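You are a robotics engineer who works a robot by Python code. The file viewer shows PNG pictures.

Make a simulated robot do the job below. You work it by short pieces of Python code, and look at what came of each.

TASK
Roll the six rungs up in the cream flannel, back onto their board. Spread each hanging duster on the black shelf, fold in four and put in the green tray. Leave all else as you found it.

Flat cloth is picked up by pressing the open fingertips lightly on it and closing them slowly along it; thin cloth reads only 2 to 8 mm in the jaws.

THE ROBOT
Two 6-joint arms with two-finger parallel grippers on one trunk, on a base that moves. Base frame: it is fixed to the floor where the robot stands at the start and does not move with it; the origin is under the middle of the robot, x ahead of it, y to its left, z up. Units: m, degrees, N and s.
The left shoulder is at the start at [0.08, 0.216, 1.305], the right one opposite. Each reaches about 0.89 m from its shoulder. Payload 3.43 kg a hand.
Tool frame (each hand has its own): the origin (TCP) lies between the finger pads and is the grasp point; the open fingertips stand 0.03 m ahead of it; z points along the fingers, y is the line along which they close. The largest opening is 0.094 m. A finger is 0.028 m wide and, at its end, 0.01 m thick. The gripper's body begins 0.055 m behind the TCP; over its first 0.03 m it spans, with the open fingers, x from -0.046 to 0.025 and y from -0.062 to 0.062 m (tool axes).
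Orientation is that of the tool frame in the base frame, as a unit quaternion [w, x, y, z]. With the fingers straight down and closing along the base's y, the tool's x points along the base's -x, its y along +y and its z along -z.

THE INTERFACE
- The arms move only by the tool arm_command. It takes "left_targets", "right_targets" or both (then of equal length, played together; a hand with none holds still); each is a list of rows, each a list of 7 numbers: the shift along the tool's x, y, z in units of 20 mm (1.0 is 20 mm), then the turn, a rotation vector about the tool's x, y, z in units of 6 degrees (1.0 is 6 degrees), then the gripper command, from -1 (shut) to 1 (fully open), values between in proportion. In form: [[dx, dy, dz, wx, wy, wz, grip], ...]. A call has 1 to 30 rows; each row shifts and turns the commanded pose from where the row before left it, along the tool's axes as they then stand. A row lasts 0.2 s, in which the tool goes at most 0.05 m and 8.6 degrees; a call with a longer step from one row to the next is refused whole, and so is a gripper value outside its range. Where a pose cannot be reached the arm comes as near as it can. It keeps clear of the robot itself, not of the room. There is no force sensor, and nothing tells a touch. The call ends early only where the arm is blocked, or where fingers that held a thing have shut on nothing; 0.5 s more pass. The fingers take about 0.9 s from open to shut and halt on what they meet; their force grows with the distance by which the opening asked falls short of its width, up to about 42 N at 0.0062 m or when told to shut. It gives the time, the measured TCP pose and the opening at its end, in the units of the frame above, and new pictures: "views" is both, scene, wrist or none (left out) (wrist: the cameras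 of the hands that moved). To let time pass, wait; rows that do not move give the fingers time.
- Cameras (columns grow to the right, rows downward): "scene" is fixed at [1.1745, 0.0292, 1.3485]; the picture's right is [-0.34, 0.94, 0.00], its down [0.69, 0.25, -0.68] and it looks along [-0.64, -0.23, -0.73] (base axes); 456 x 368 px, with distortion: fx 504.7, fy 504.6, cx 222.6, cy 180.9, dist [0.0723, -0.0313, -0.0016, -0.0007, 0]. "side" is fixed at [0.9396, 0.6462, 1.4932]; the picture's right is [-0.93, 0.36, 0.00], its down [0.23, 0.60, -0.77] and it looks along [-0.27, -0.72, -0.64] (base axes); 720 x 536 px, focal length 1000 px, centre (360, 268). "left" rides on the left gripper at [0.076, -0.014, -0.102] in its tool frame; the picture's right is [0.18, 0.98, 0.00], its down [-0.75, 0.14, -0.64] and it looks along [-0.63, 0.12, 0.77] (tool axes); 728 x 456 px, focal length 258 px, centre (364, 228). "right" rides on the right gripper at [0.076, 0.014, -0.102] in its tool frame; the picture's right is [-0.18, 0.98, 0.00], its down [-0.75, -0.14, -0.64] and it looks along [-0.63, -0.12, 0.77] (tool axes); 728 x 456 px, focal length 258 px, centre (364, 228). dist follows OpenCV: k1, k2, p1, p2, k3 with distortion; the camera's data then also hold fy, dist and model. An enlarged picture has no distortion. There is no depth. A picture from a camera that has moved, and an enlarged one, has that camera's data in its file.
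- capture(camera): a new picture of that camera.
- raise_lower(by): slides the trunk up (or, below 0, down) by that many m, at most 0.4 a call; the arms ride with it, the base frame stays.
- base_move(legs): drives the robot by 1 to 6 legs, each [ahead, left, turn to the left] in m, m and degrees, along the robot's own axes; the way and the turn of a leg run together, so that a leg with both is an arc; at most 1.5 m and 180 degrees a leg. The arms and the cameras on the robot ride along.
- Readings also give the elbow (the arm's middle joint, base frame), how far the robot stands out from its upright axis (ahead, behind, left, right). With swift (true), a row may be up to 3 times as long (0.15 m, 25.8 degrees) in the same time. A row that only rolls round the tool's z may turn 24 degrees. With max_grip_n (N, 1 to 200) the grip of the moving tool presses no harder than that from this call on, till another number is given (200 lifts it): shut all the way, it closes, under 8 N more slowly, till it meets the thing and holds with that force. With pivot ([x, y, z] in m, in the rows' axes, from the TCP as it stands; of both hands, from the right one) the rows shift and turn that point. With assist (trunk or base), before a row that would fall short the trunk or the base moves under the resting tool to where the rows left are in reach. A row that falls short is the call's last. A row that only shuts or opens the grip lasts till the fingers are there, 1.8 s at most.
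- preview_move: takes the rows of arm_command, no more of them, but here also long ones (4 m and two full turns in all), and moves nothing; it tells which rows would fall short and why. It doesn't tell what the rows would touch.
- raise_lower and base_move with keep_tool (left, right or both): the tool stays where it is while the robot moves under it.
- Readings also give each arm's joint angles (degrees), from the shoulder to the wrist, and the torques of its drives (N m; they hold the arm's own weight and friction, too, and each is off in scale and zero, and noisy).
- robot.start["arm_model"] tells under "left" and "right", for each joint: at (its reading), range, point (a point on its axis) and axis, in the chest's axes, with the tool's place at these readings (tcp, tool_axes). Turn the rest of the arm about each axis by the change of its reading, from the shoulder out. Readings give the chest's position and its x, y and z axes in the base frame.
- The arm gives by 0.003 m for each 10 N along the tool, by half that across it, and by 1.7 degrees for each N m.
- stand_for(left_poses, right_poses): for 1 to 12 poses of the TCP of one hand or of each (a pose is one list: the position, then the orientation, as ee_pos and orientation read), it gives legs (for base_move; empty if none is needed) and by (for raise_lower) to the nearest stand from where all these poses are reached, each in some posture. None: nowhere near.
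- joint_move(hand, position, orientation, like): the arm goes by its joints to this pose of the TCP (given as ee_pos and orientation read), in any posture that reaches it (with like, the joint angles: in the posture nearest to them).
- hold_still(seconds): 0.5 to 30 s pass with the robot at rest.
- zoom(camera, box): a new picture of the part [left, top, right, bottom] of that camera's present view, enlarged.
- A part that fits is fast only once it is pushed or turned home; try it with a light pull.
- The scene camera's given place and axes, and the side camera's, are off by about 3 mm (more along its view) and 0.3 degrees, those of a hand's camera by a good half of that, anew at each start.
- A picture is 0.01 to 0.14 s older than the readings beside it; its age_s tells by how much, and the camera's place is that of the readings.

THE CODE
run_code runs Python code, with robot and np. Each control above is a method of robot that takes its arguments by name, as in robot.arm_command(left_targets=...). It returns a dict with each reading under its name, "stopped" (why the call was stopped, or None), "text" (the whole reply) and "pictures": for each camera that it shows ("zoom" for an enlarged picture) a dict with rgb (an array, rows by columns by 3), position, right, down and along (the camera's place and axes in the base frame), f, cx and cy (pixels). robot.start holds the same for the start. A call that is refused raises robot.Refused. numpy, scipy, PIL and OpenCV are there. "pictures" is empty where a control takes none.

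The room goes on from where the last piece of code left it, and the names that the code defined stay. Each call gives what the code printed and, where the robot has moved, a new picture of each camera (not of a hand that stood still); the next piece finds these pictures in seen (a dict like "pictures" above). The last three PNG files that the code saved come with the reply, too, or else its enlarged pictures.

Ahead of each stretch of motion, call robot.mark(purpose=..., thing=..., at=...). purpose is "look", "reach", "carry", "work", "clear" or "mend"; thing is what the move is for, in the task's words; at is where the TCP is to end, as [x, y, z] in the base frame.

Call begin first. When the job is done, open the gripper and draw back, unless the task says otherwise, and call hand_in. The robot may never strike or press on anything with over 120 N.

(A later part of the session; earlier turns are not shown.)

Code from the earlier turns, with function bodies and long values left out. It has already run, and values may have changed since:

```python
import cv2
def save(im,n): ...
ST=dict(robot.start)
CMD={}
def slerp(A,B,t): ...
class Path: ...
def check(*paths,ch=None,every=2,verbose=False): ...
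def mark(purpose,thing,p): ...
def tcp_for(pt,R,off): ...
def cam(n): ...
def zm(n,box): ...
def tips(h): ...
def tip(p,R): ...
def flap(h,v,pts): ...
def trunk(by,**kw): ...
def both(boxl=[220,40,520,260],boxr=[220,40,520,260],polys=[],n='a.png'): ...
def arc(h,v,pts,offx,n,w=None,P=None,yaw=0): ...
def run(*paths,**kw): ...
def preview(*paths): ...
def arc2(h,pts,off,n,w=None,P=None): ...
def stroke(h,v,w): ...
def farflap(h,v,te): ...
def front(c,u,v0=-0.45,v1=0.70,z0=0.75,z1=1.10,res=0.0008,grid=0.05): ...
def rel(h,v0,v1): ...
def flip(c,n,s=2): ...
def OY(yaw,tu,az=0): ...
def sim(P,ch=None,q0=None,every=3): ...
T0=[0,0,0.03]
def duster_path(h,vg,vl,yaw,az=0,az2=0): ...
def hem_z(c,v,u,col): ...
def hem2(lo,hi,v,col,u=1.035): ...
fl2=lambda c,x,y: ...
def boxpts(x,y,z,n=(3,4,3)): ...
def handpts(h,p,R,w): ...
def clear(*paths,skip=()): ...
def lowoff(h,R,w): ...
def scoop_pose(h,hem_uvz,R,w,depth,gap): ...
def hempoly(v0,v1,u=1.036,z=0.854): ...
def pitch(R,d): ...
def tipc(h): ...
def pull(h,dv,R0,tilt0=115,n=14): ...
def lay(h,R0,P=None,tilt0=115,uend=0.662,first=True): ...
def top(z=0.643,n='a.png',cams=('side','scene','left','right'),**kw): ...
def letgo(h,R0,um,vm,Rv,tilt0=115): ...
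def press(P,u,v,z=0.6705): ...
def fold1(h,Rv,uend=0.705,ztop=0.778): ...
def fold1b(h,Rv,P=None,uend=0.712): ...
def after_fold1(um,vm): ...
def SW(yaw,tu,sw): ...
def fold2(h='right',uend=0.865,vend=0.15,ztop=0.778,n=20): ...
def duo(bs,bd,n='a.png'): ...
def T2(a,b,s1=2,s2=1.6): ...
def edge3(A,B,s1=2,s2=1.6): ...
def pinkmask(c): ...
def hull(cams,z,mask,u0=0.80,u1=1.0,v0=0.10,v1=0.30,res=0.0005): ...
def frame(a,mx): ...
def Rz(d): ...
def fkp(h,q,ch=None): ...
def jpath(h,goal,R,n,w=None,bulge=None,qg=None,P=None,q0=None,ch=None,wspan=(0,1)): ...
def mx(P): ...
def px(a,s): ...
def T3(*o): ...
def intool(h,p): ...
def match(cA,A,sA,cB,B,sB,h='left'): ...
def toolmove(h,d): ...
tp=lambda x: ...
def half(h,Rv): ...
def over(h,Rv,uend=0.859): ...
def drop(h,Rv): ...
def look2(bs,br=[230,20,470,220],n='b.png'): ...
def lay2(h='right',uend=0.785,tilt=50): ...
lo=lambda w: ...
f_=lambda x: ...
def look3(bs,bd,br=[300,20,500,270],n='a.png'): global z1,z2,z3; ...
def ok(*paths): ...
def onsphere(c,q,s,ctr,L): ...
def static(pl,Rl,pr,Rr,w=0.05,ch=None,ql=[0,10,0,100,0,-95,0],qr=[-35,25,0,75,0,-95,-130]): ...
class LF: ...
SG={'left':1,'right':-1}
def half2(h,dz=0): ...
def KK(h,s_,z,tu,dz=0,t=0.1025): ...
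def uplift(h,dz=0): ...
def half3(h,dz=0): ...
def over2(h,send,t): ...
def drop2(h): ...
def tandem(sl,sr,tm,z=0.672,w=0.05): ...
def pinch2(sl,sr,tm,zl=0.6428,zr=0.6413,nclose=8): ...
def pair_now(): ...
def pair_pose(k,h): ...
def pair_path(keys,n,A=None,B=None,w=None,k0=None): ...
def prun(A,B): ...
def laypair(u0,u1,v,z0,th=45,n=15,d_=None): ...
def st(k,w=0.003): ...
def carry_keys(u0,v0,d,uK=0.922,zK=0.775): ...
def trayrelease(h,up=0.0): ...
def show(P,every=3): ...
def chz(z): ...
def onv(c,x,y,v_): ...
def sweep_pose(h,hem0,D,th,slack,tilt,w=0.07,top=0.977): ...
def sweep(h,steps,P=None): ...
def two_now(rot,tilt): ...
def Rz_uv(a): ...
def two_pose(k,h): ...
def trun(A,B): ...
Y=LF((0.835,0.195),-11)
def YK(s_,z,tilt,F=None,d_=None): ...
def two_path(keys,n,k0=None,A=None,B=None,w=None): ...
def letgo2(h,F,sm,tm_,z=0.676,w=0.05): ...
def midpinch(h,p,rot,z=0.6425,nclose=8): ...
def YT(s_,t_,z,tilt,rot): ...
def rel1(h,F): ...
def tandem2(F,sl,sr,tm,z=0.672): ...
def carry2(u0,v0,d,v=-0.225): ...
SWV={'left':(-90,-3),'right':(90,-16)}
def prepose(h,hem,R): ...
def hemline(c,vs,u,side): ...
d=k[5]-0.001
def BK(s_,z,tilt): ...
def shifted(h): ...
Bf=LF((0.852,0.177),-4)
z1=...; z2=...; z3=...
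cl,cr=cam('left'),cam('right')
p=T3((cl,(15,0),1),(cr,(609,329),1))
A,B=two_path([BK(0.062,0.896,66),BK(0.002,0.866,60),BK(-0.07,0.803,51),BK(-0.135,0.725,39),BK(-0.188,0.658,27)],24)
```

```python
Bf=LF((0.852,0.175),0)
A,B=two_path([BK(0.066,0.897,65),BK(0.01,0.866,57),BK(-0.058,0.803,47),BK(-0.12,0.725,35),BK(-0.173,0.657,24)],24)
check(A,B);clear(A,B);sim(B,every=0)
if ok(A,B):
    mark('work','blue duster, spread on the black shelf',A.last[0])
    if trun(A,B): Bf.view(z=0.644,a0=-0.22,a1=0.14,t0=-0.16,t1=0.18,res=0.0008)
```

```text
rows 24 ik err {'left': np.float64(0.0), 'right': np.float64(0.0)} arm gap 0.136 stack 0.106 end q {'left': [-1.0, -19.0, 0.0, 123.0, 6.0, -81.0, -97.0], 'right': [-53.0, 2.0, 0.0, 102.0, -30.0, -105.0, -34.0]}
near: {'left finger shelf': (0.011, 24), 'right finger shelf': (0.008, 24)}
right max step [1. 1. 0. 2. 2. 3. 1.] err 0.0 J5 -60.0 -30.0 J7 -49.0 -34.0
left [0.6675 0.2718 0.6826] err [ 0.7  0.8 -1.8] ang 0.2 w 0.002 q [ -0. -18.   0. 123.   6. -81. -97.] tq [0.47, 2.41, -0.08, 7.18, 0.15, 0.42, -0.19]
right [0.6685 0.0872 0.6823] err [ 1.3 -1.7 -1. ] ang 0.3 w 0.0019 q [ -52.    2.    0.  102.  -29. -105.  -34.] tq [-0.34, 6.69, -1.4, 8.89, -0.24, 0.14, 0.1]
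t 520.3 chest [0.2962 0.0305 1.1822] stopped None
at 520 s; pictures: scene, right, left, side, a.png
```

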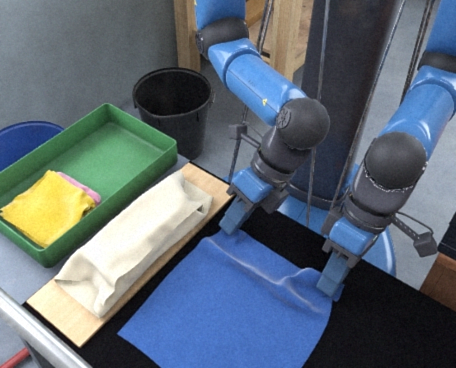

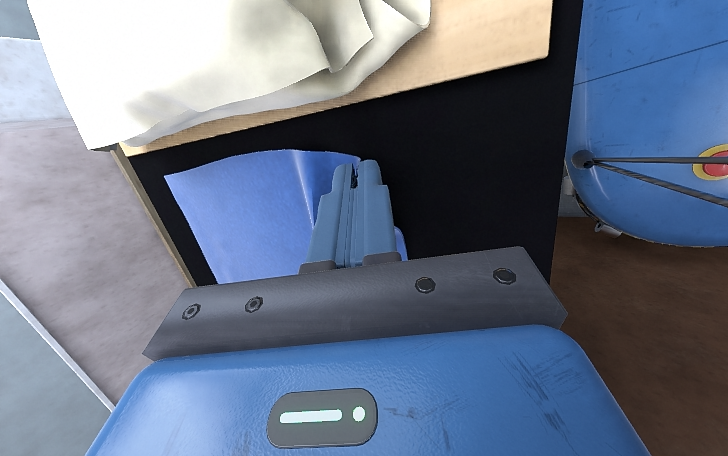

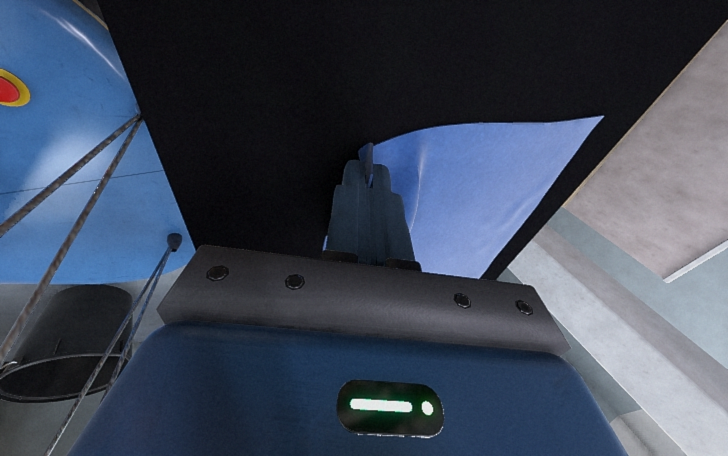

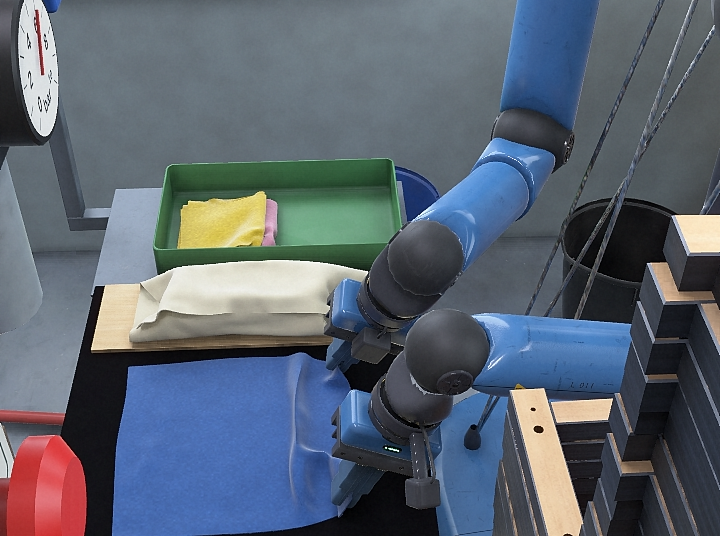

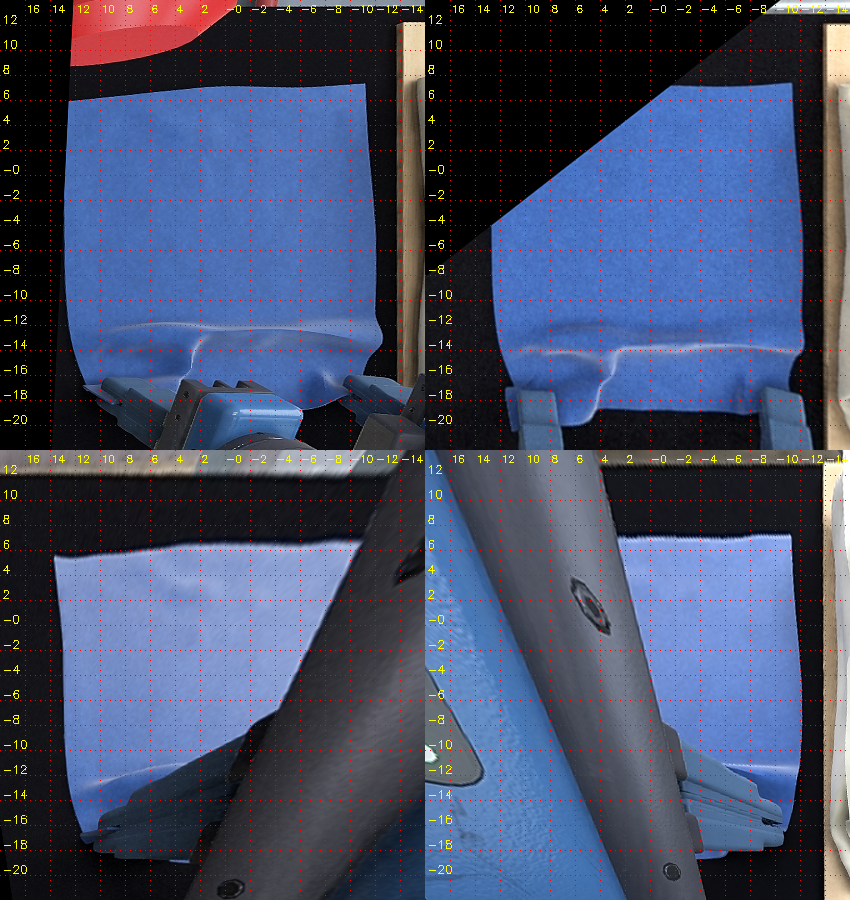

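```python
d+=0.008
A,B=two_path([BK(-0.185,0.659,21.5),BK(-0.197,0.657,20)],6)
check(A,B);clear(A,B)
if ok(A,B):
    mark('work','blue duster, spread on the black shelf',A.last[0])
    if trun(A,B): Bf.view(z=0.644,a0=-0.24,a1=0.12,t0=-0.16,t1=0.18,res=0.0008,cams=('side','scene'))
```

```text
rows 6 ik err {'left': np.float64(0.0), 'right': np.float64(0.0)} arm gap 0.136 stack 0.101 end q {'left': [1.0, -20.0, 0.0, 125.0, 6.0, -86.0, -98.0], 'right': [-54.0, 1.0, 0.0, 104.0, -26.0, -108.0, -34.0]}
near: {'left finger shelf': (0.011, 0), 'left cam stack': (0.022, 6), 'right finger shelf': (0.008, 0)}
left [0.6458 0.2758 0.6837] err [ 1.   0.8 -1.5] ang 0.3 w 0.002 q [  1. -20.   0. 125.   6. -85. -98.] tq [0.21, 2.29, 0.01, 7.83, 0.1, 0.15, -0.14]
right [0.647  0.0828 0.6824] err [ 1.9 -2.1 -1.7] ang 0.3 w 0.0019 q [ -53.    1.    0.  104.  -26. -108.  -34.] tq [-0.03, 6.34, -1.08, 8.92, -0.15, -0.09, 0.06]
t 521.9 chest [0.2961 0.0305 1.1822] stopped None
at 522 s; pictures: scene, right, left, side, a.png
```

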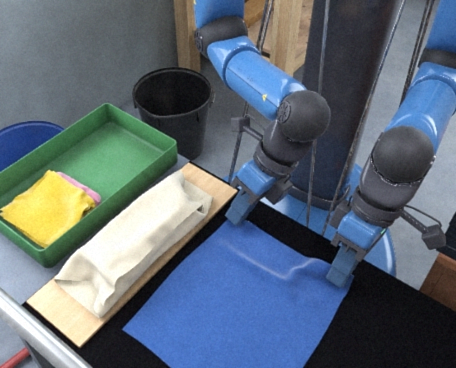

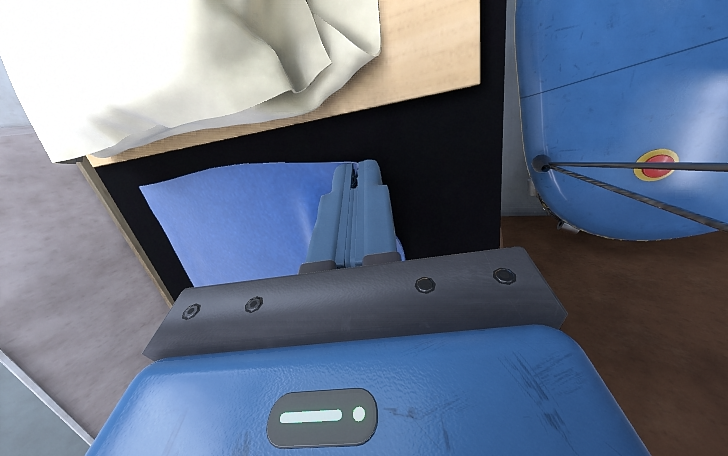

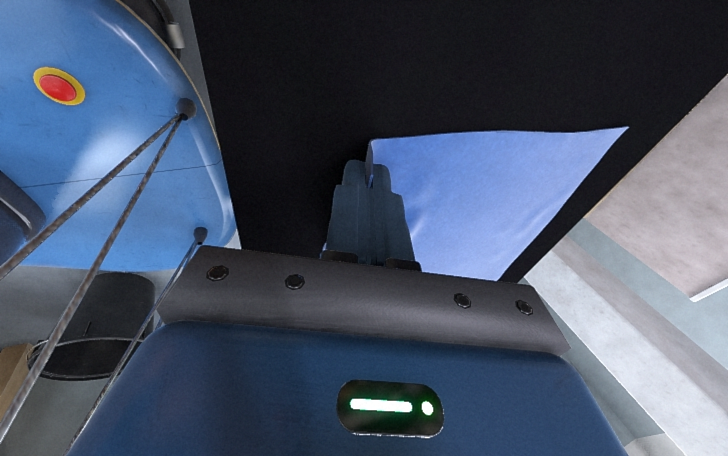

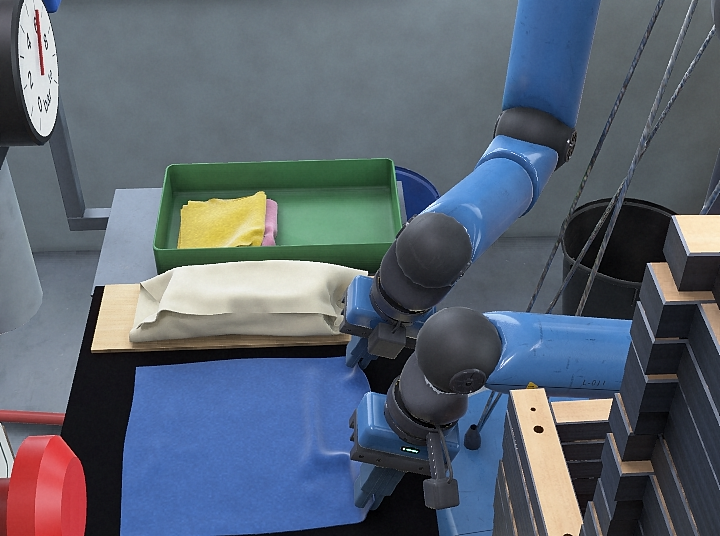

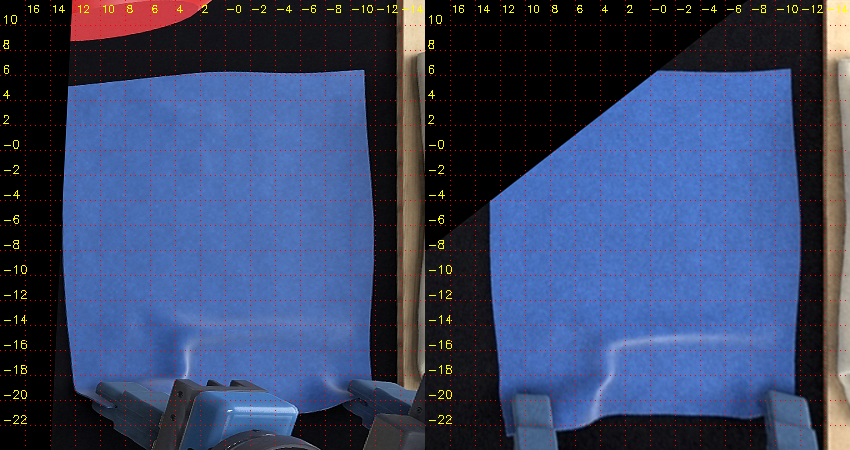

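```python
def letgo3(h,F,sm,tm_,z=0.674,w=0.05,rot=3):
    t=F.loc(tipc(h));P=Path(h);Rt=lambda tl:Rz_uv(F.rot)@SW(SWV[h][0],tl,SWV[h][1]);Rv=OY(-90*SG[h],0,rot)
    for ds,dz,tl,w_ in [(-0.001,0.002,19.5,0.02),(-0.003,0.005,19,0.044),(-0.005,0.007,19,w)]: P.add(tcp_for(F.p(t[0]+ds,t[1],t[2]+dz),Rt(tl),T0),Rt(tl),w_)
    return arc2(h,[(*F.p(t[0]-0.005,t[1],t[2]+0.02),Rt(19)),(*F.p(t[0]+0.035,0.7*t[1]+0.3*tm_,0.692),slerp(Rt(20),Rv,0.35)),(*F.p(sm,tm_,z),Rv)],T0,11,P=P)
A,B=letgo3('left',Bf,-0.075,0.111),letgo3('right',Bf,-0.062,-0.10)
check(A,B);clear(A,B);print(mx(A),mx(B))
if ok(A,B):
    mark('clear','blue duster, spread on the black shelf',A.last[0])
    if run(A,B):
        ST.update(robot.hold_still(seconds=1.5));Bf.view(z=0.643,a0=-0.24,a1=0.10,t0=-0.16,t1=0.18,res=0.0007)
```

```text
rows 14 ik err {'left': np.float64(0.0), 'right': np.float64(0.0)} arm gap 0.143 stack 0.101 end q {'left': [-3.0, 13.0, 0.0, 96.0, -0.0, -110.0, -91.0], 'right': [-25.0, 18.0, 0.0, 90.0, 0.0, -107.0, -60.0]}
near: {'left finger shelf': (0.01, 2), 'left cam stack': (0.019, 3), 'right finger shelf': (0.007, 2)}
(np.float64(0.02), np.float64(2.4)) (np.float64(0.021), np.float64(3.1))
left [0.778  0.2866 0.7025] err [ 1.   0.6 -1.5] ang 0.4 w 0.0496 q [  -3.   13.    0.   96.    0. -109.  -92.] tq [0.09, 11.95, 0.2, 7.2, -0.03, -0.04, -0.05]
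right [0.7922 0.0733 0.7023] err [ 2.2 -1.7 -1.7] ang 0.2 w 0.0503 q [ -25.   18.    0.   89.    0. -107.  -61.] tq [-1.23, 9.92, -1.22, 9.85, 0.14, 0.05, 0.13]
t 525.2 chest [0.2961 0.0306 1.1822] stopped None
at 527 s; pictures: scene, right, left, side, a.png
```

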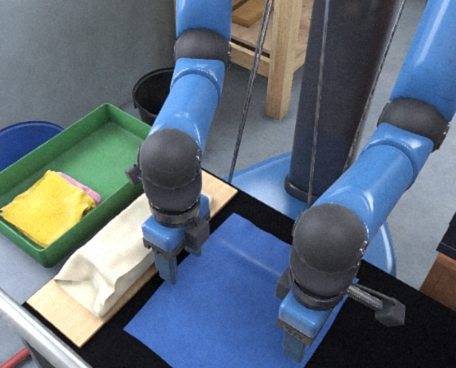

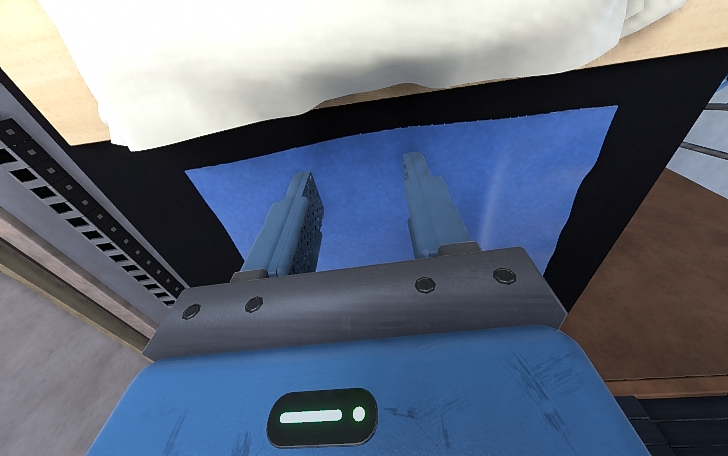

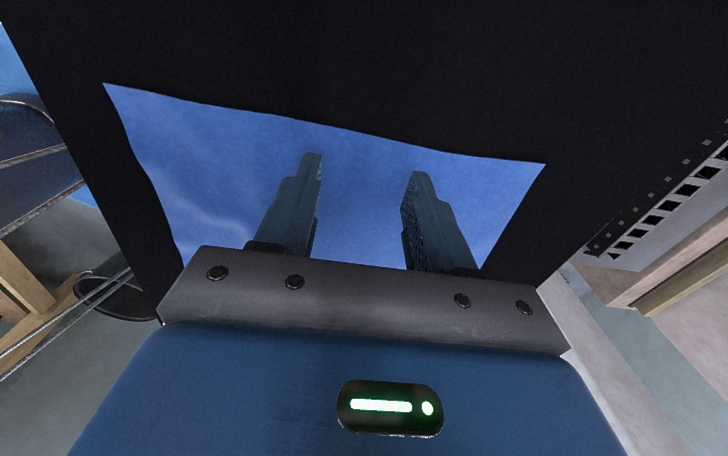

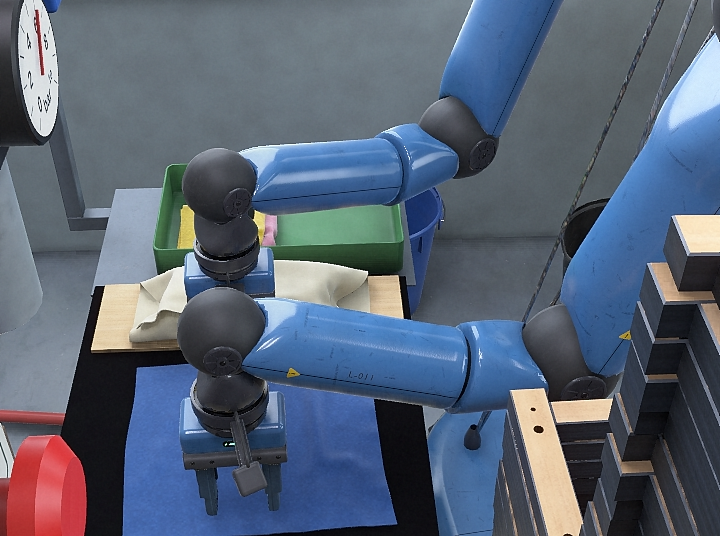

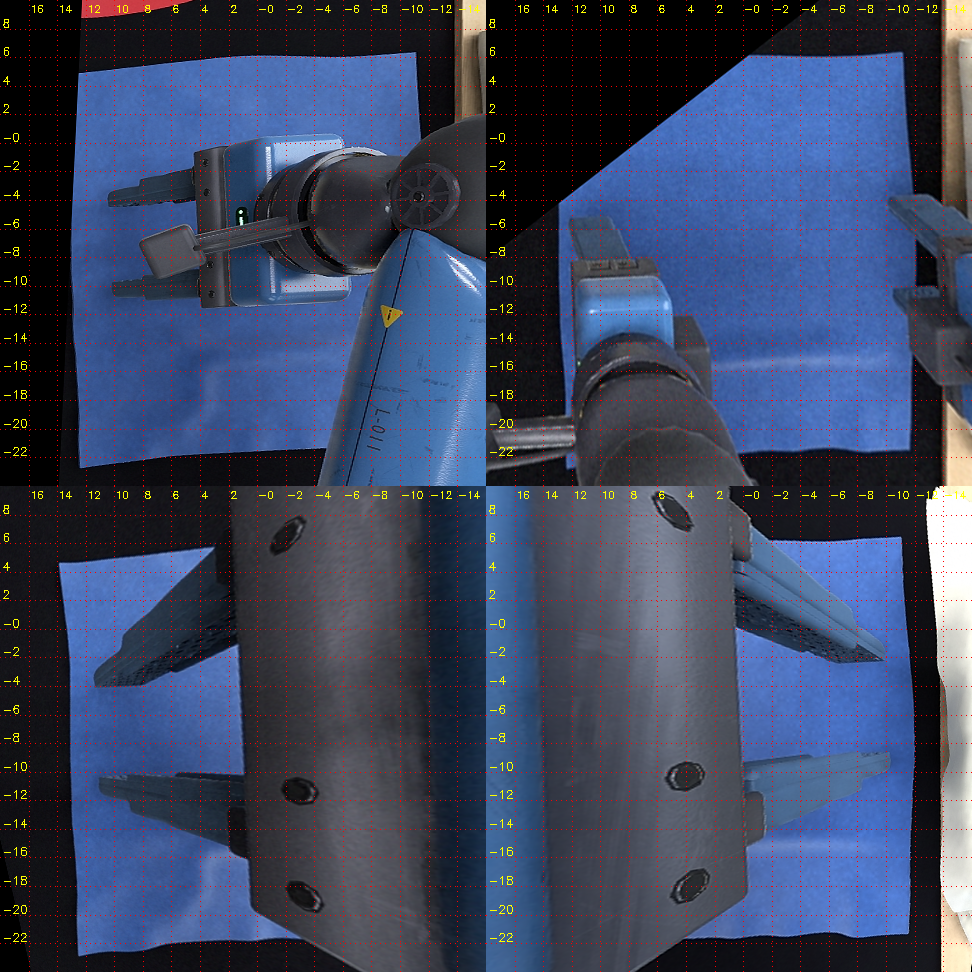

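```python
for h,dz in (('left',-0.0014),('right',-0.0012)): CMD[h]=(CMD[h][0]+[0,0,dz],CMD[h][1],CMD[h][2])
A,B=midpinch('left',Bf.p(-0.077,0.112,0)-[0.001,0,0],3.7,z=0.6422),midpinch('right',Bf.p(-0.063,-0.100,0)+[-0.002,0.002,0],3.7,z=0.6413)
check(A,B);clear(A,B)
if ok(A,B):
    mark('reach','blue duster, middle of both side edges',A.last[0])
    if run(A,B): Bf.view(z=0.643,a0=-0.24,a1=0.10,t0=-0.16,t1=0.18,res=0.0007);both([325,135,415,205],[310,125,400,200],n='b.png')
```

```text
rows 15 ik err {'left': np.float64(0.0), 'right': np.float64(0.0)} arm gap 0.21 stack 0.115 end q {'left': [-3.0, 12.0, 0.0, 93.0, -0.0, -104.0, -91.0], 'right': [-26.0, 17.0, 0.0, 85.0, 0.0, -102.0, -61.0]}
near: {'left finger shelf': (0.001, 5), 'right finger shelf': (0.0, 5)}
left [0.7743 0.2874 0.6723] err [0.3 0.4 0.1] ang 0.2 w 0.0034 q [  -3.   12.    0.   93.    0. -104.  -91.] tq [-0.29, 11.09, 0.16, 6.49, -0.02, -0.12, -0.09]
right [0.789  0.0756 0.6718] err [ 2.  -1.4  0.5] ang 0.2 w 0.0087 q [ -26.   17.    0.   85.   -0. -102.  -61.] tq [-0.9, 9.15, -1.27, 8.2, 0.28, 0.06, 0.1]
t 532.8 chest [0.2958 0.0304 1.1822] stopped None
at 533 s; pictures: scene, right, left, side, a.png, b.png
```

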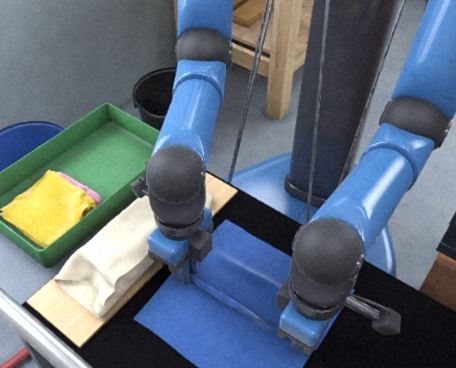

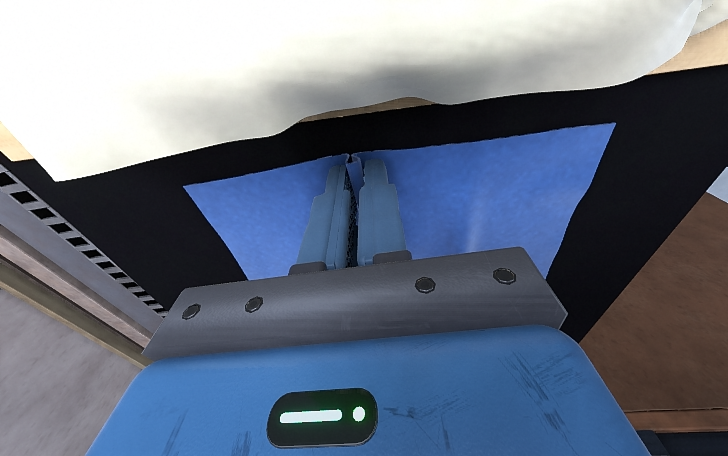

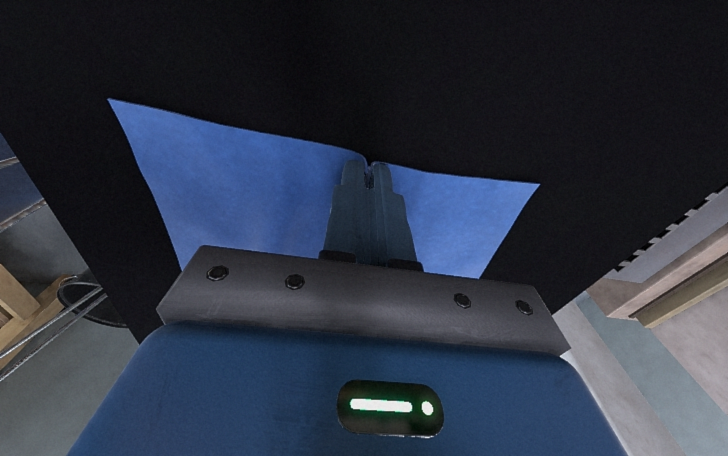

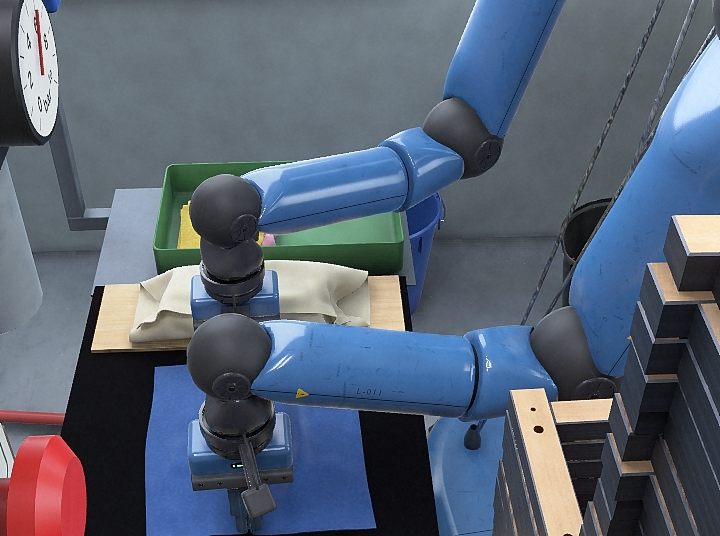

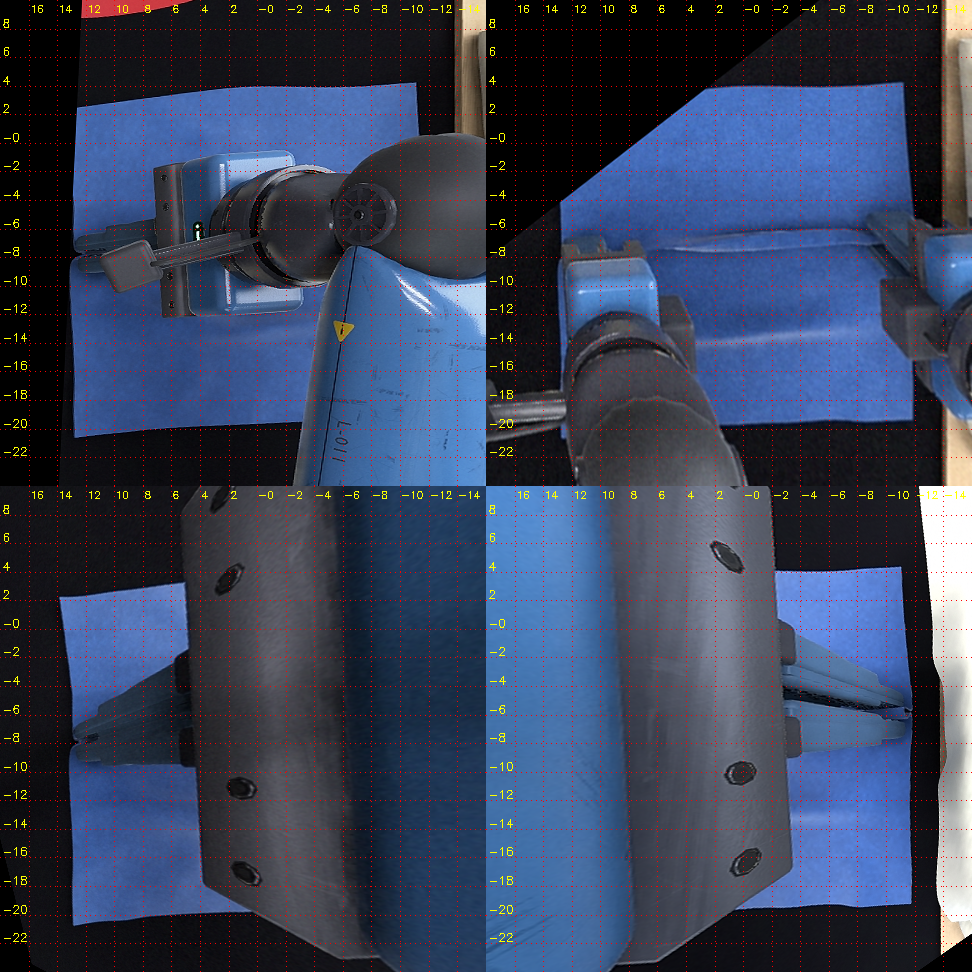

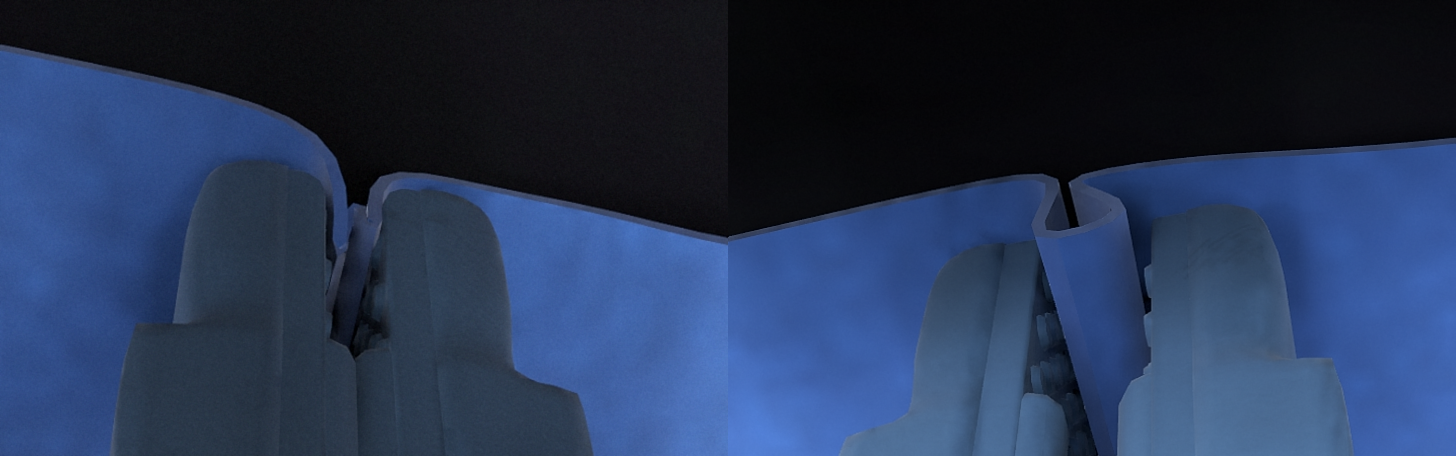

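```python
SWV={'left':(-90,0),'right':(90,0)}
k=two_now(3.7,0);d=k[5]-0.0005;print(k,Y.loc(k[:3]));s0,t0=Y.loc(k[:3])[:2]
A,B=two_path([YT(s0+0.006,t0+0.001,0.70,9,3),YT(s0+0.028,t0+0.008,0.764,19,-2),YT(0.022,-0.006,0.787,23,-8),YT(0.06,-0.002,0.788,23,-11)],16)
check(A,B);clear(A,B)
if ok(A,B):
    mark('work','blue duster, first fold',A.last[0])
    if trun(A,B):
        ST.update(robot.hold_still(seconds=1.5));duo([60,200,330,368],[60,300,330,536]);both([230,60,480,280],[250,60,500,280],n='b.png')
```

```text
[0.7805 0.182  0.6418 3.7    0.     0.2104] [-0.051  -0.0232  0.6418]
rows 16 ik err {'left': np.float64(0.0), 'right': np.float64(0.0)} arm gap 0.203 stack 0.107 end q {'left': [-1.0, 25.0, 0.0, 96.0, 7.0, -99.0, -104.0], 'right': [-28.0, 24.0, 0.0, 99.0, -17.0, -105.0, -51.0]}
near: {'left finger shelf': (0.001, 0), 'right finger shelf': (0.0, 0)}
left [0.9029 0.287  0.8148] err [ 0.9  0.1 -0.8] ang 0.4 w 0.0034 q [  -1.   25.    0.   96.    7.  -99. -105.] tq [-0.3, 16.04, -0.12, 7.33, -0.01, 0.42, -0.14]
right [0.8644 0.0784 0.8145] err [ 2.4 -2.4 -1.1] ang 0.4 w 0.0061 q [ -28.   24.    0.   99.  -17. -105.  -51.] tq [-0.83, 10.58, -1.29, 9.23, -0.1, 0.49, 0.09]
t 536.5 chest [0.2966 0.0306 1.1821] stopped None
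at 539 s; pictures: scene, right, left, side, a.png, b.png
```

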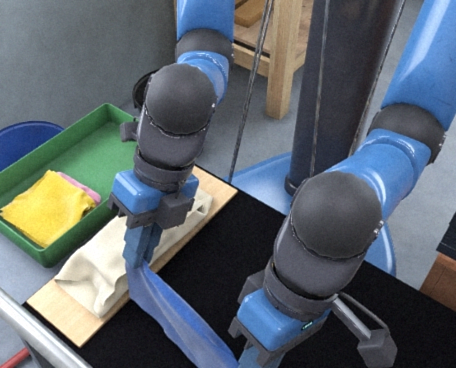

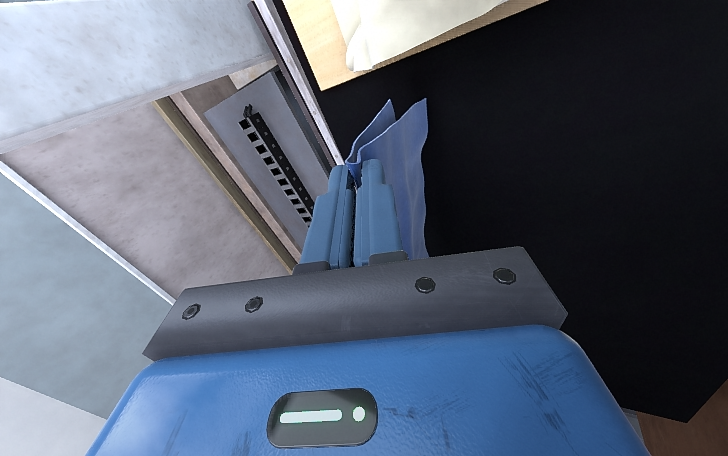

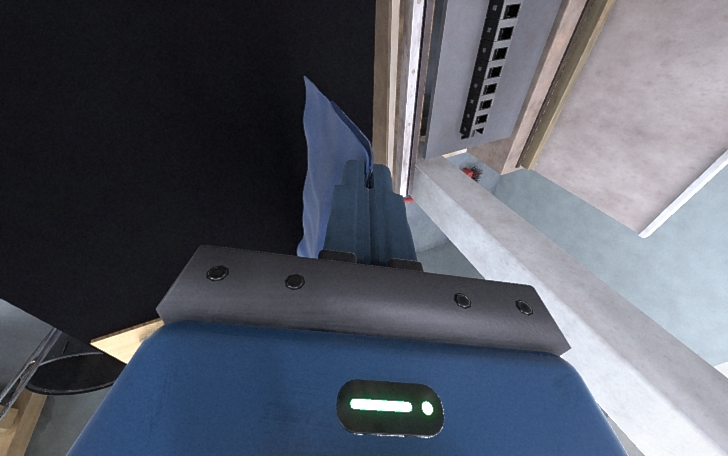

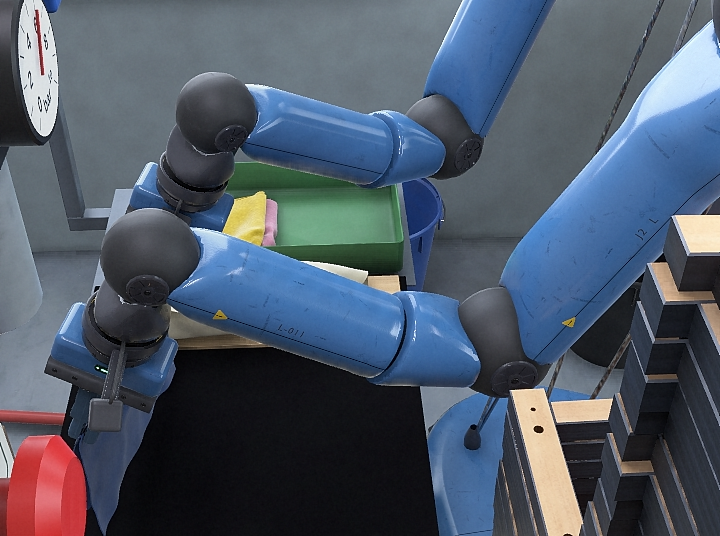

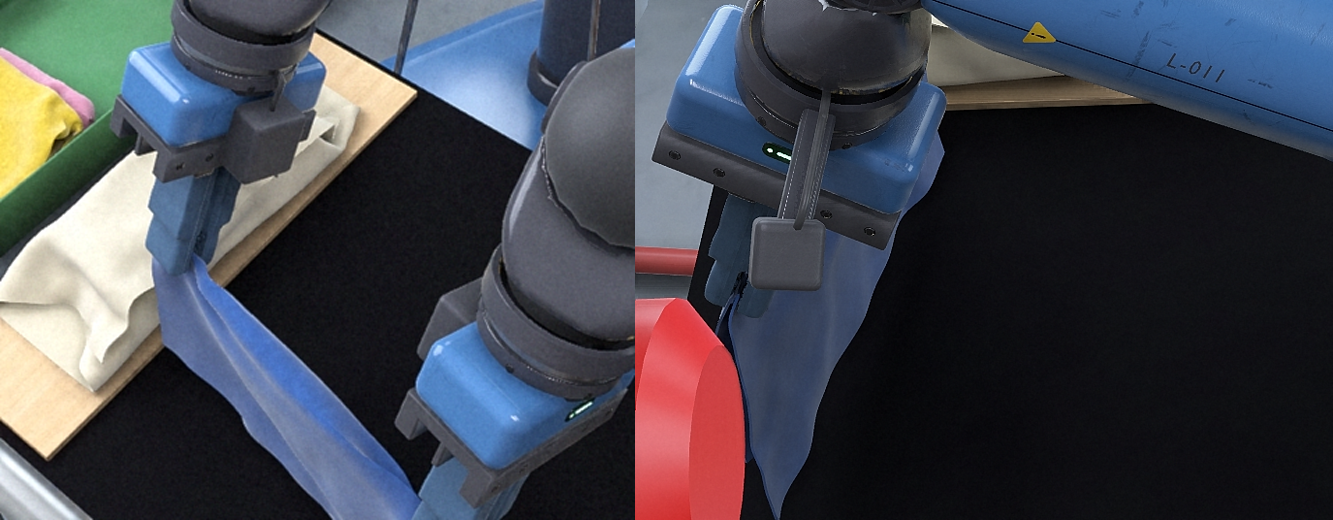

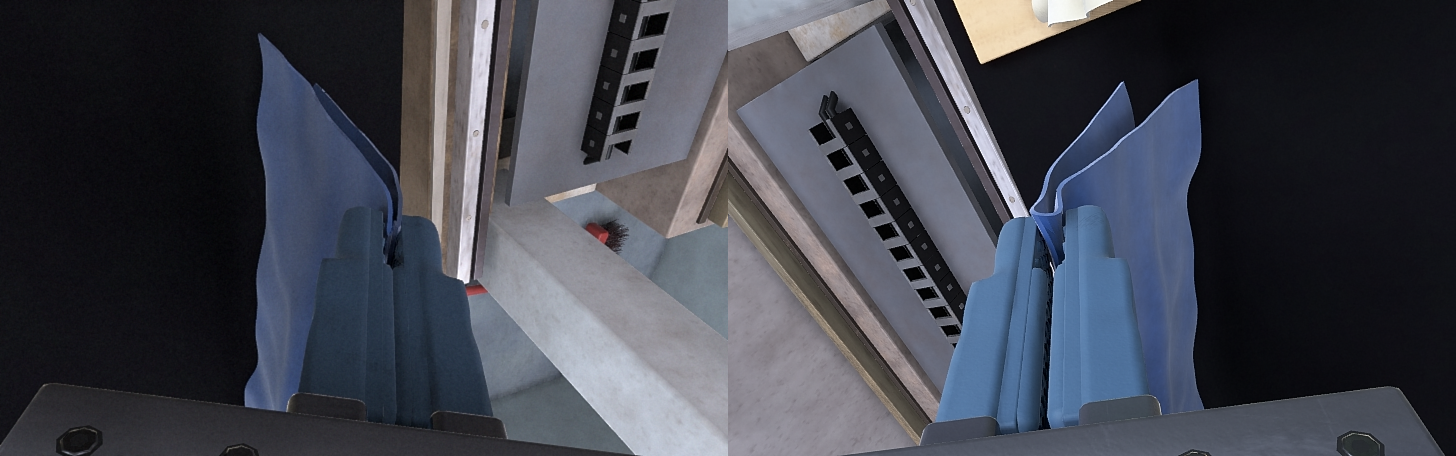

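```python
z2=zm('side',[60,300,330,536]);z3=zm('left',[230,60,480,280]);z4=zm('right',[250,60,500,280]);s2=520/536
for o in [((z2,(778-636,518),s2),(z3,(260,33),1)),((z2,(944-636,152),s2),(z4,(1198-728,79),1)),((z2,(938-636,178),s2),(z4,(1200-728,150),1),(z3,(246,395),1))]:
    p=T3(*o);print(p,Y.loc(p[0]))
```

```text
(array([0.9139, 0.3158, 0.6672]), [0.002, 0.002]) [0.0544 0.1336 0.6672]
(array([0.8684, 0.0735, 0.6478]), [0.0007, 0.0007]) [ 0.056  -0.1129  0.6478]
(array([0.8704, 0.1019, 0.6558]), [0.0033, 0.0024, 0.0017]) [ 0.0525 -0.0846  0.6558]
at 539 s; pictures: 837_zoom.png, 838_zoom.png, 839_zoom.png
```

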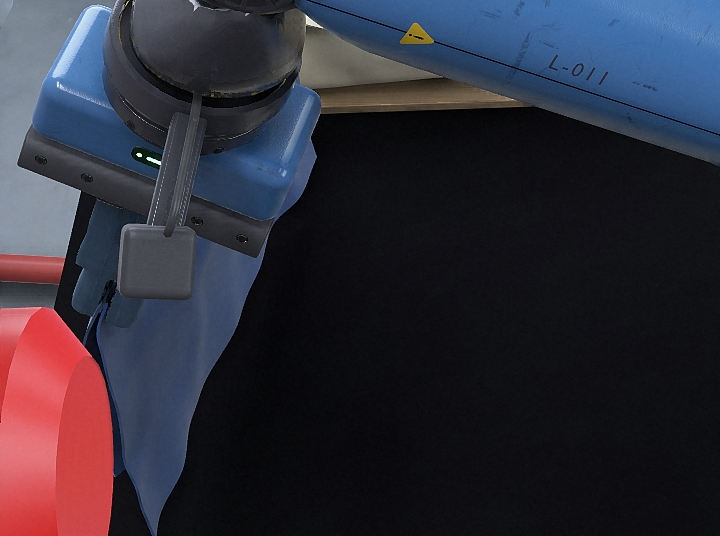

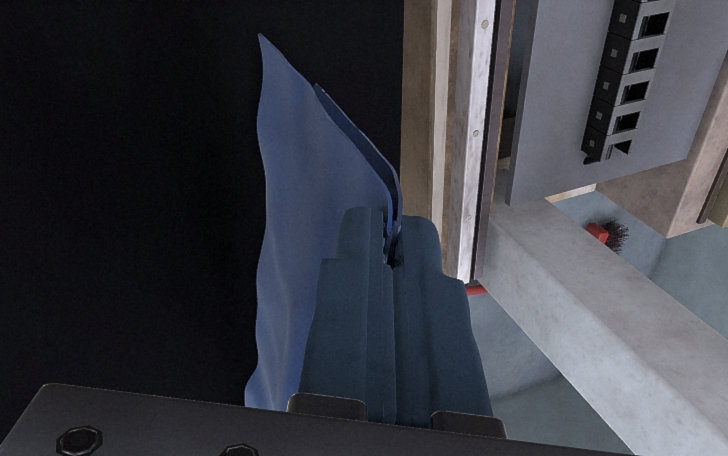

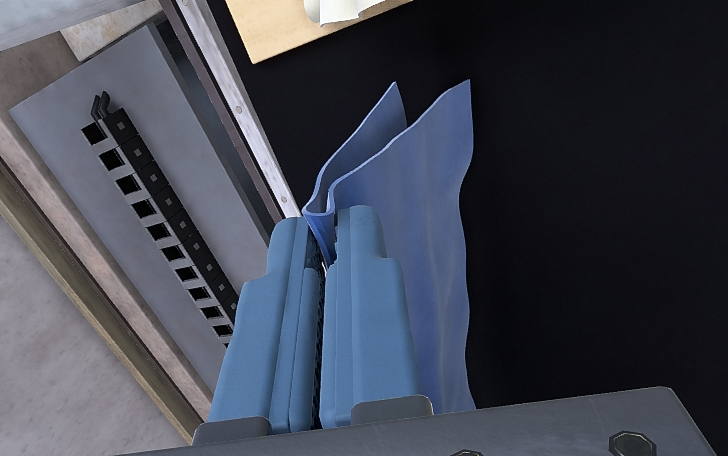

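```python
A,B=two_path([YT(0.027,-0.003,0.771,24,-11),YT(-0.011,-0.004,0.752,26,-11),YT(-0.047,-0.005,0.719,29,-11.3),YT(-0.075,-0.005,0.686,32,-11.6),YT(-0.095,-0.005,0.658,34,-12)],16)
check(A,B);clear(A,B)
if ok(A,B):
    mark('work','blue duster, first fold',A.last[0])
    if trun(A,B): Y.view(z=0.645,a0=-0.16,a1=0.10,t0=-0.17,t1=0.17,res=0.0006)
```

```text
rows 16 ik err {'left': np.float64(0.0), 'right': np.float64(0.0)} arm gap 0.185 stack 0.067 end q {'left': [9.0, -9.0, 0.0, 112.0, 16.0, -73.0, -119.0], 'right': [-51.0, 1.0, 0.0, 102.0, -32.0, -90.0, -23.0]}
near: {'left finger shelf': (0.011, 16), 'right finger shelf': (0.011, 16)}
left [0.7471 0.3152 0.6826] err [ 0.9  0.9 -0.3] ang 0.2 w 0.0034 q [   9.   -9.    0.  112.   16.  -73. -119.] tq [-0.92, 6.9, 0.09, 7.82, 0.22, 0.49, -0.09]
right [0.7035 0.1078 0.683 ] err [ 1.  -1.2  0.1] ang 0.2 w 0.006 q [-51.   1.   0. 102. -32. -90. -23.] tq [0.04, 6.22, -0.8, 10.26, -0.29, 0.23, 0.06]
t 542.8 chest [0.2962 0.0305 1.1822] stopped None
at 543 s; pictures: scene, right, left, side, a.png
```

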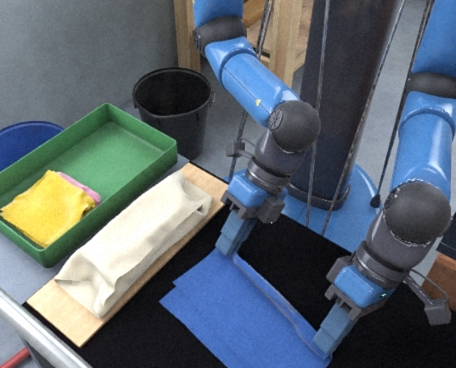

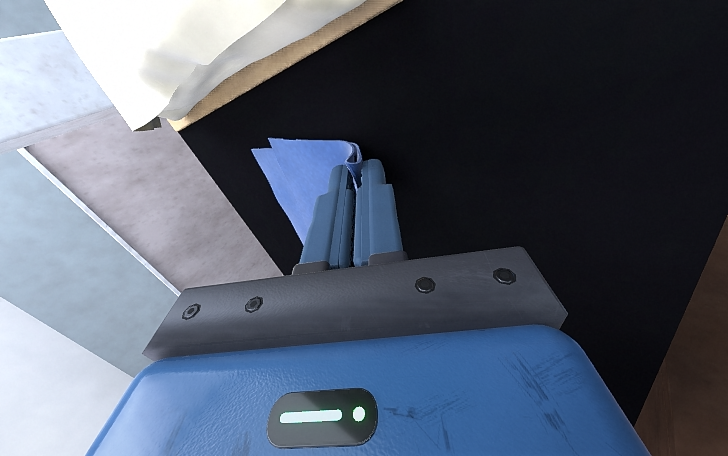

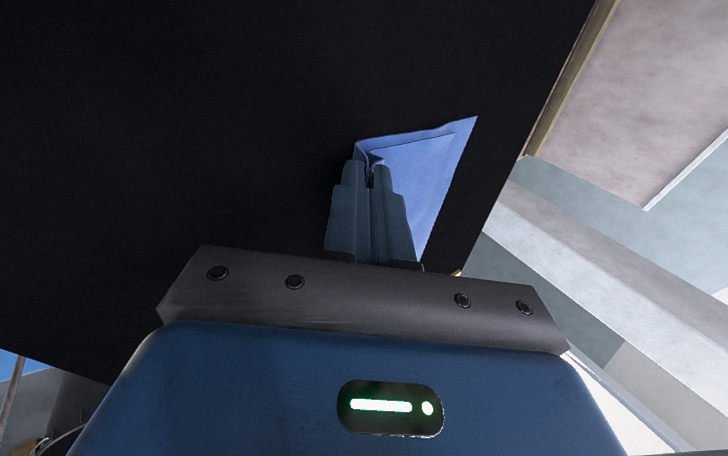

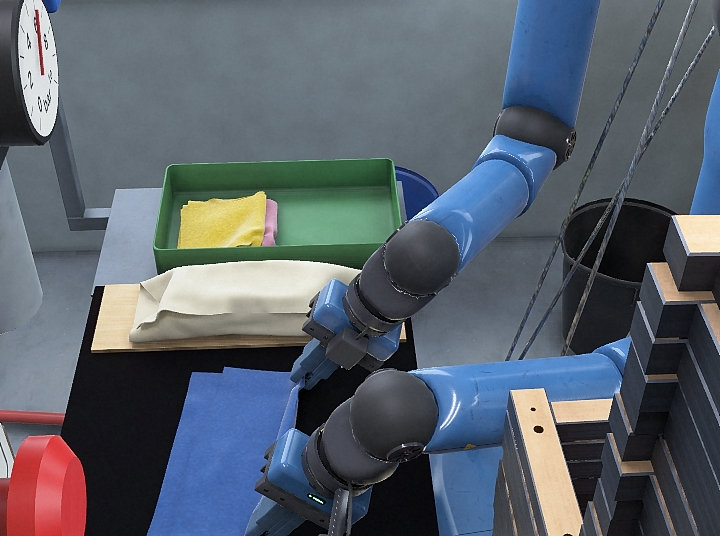

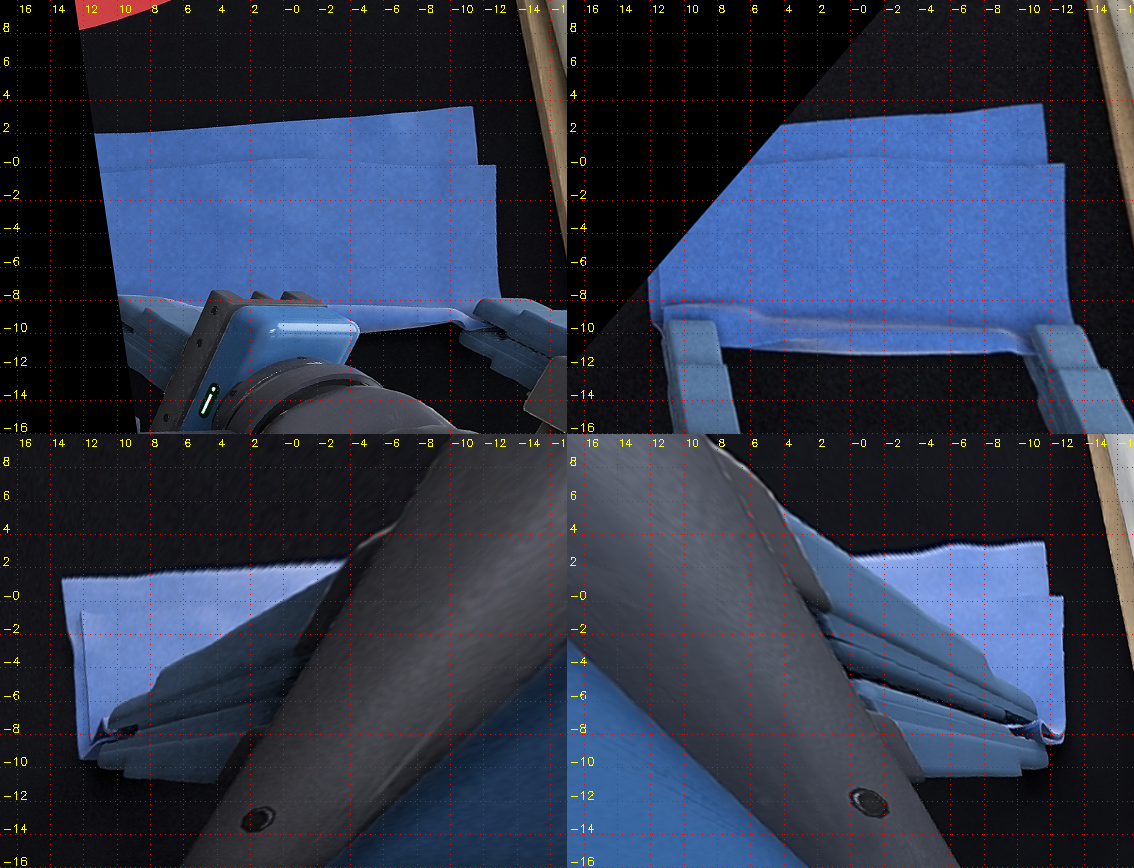

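```python
a,t=rel1('left',Y);arc2('left',[Y.k(t[0]-0.019,t[1]-0.002,0.684,-84,19),Y.k(t[0]-0.010,0.085,0.692,-60,13),Y.k(-0.092,0.06,0.685,-35,10)],T0,10,w=0.05,P=a)
b,t=rel1('right',Y);arc2('right',[Y.k(t[0]-0.016,t[1],0.684,90,19),Y.k(t[0]+0.03,t[1]+0.002,0.688,90,9),Y.k(-0.028,-0.103,0.664,90,0)],T0,10,w=0.02,P=b)
A,B=a,b;check(A,B);clear(A,B);print(mx(A),mx(B))
if ok(A,B):
    mark('reach','blue duster, top ply near its right corner',B.last[0])
    if run(A,B): Y.view(z=0.645,a0=-0.16,a1=0.10,t0=-0.17,t1=0.17,res=0.0006)
```

```text
rows 14 ik err {'left': np.float64(0.0), 'right': np.float64(0.0)} arm gap 0.177 stack 0.067 end q {'left': [-3.0, 4.0, 0.0, 110.0, 3.0, -104.0, -49.0], 'right': [-28.0, 19.0, 0.0, 85.0, 0.0, -105.0, -44.0]}
near: {'left finger shelf': (0.005, 2), 'right finger shelf': (0.005, 2)}
(np.float64(0.008), np.float64(8.9)) (np.float64(0.018), np.float64(3.0))
NOT OK every row is in reach [(np.float64(0.008), np.float64(8.9)), (np.float64(0.018), np.float64(3.0))]
at 543 s; pictures: scene, side
```

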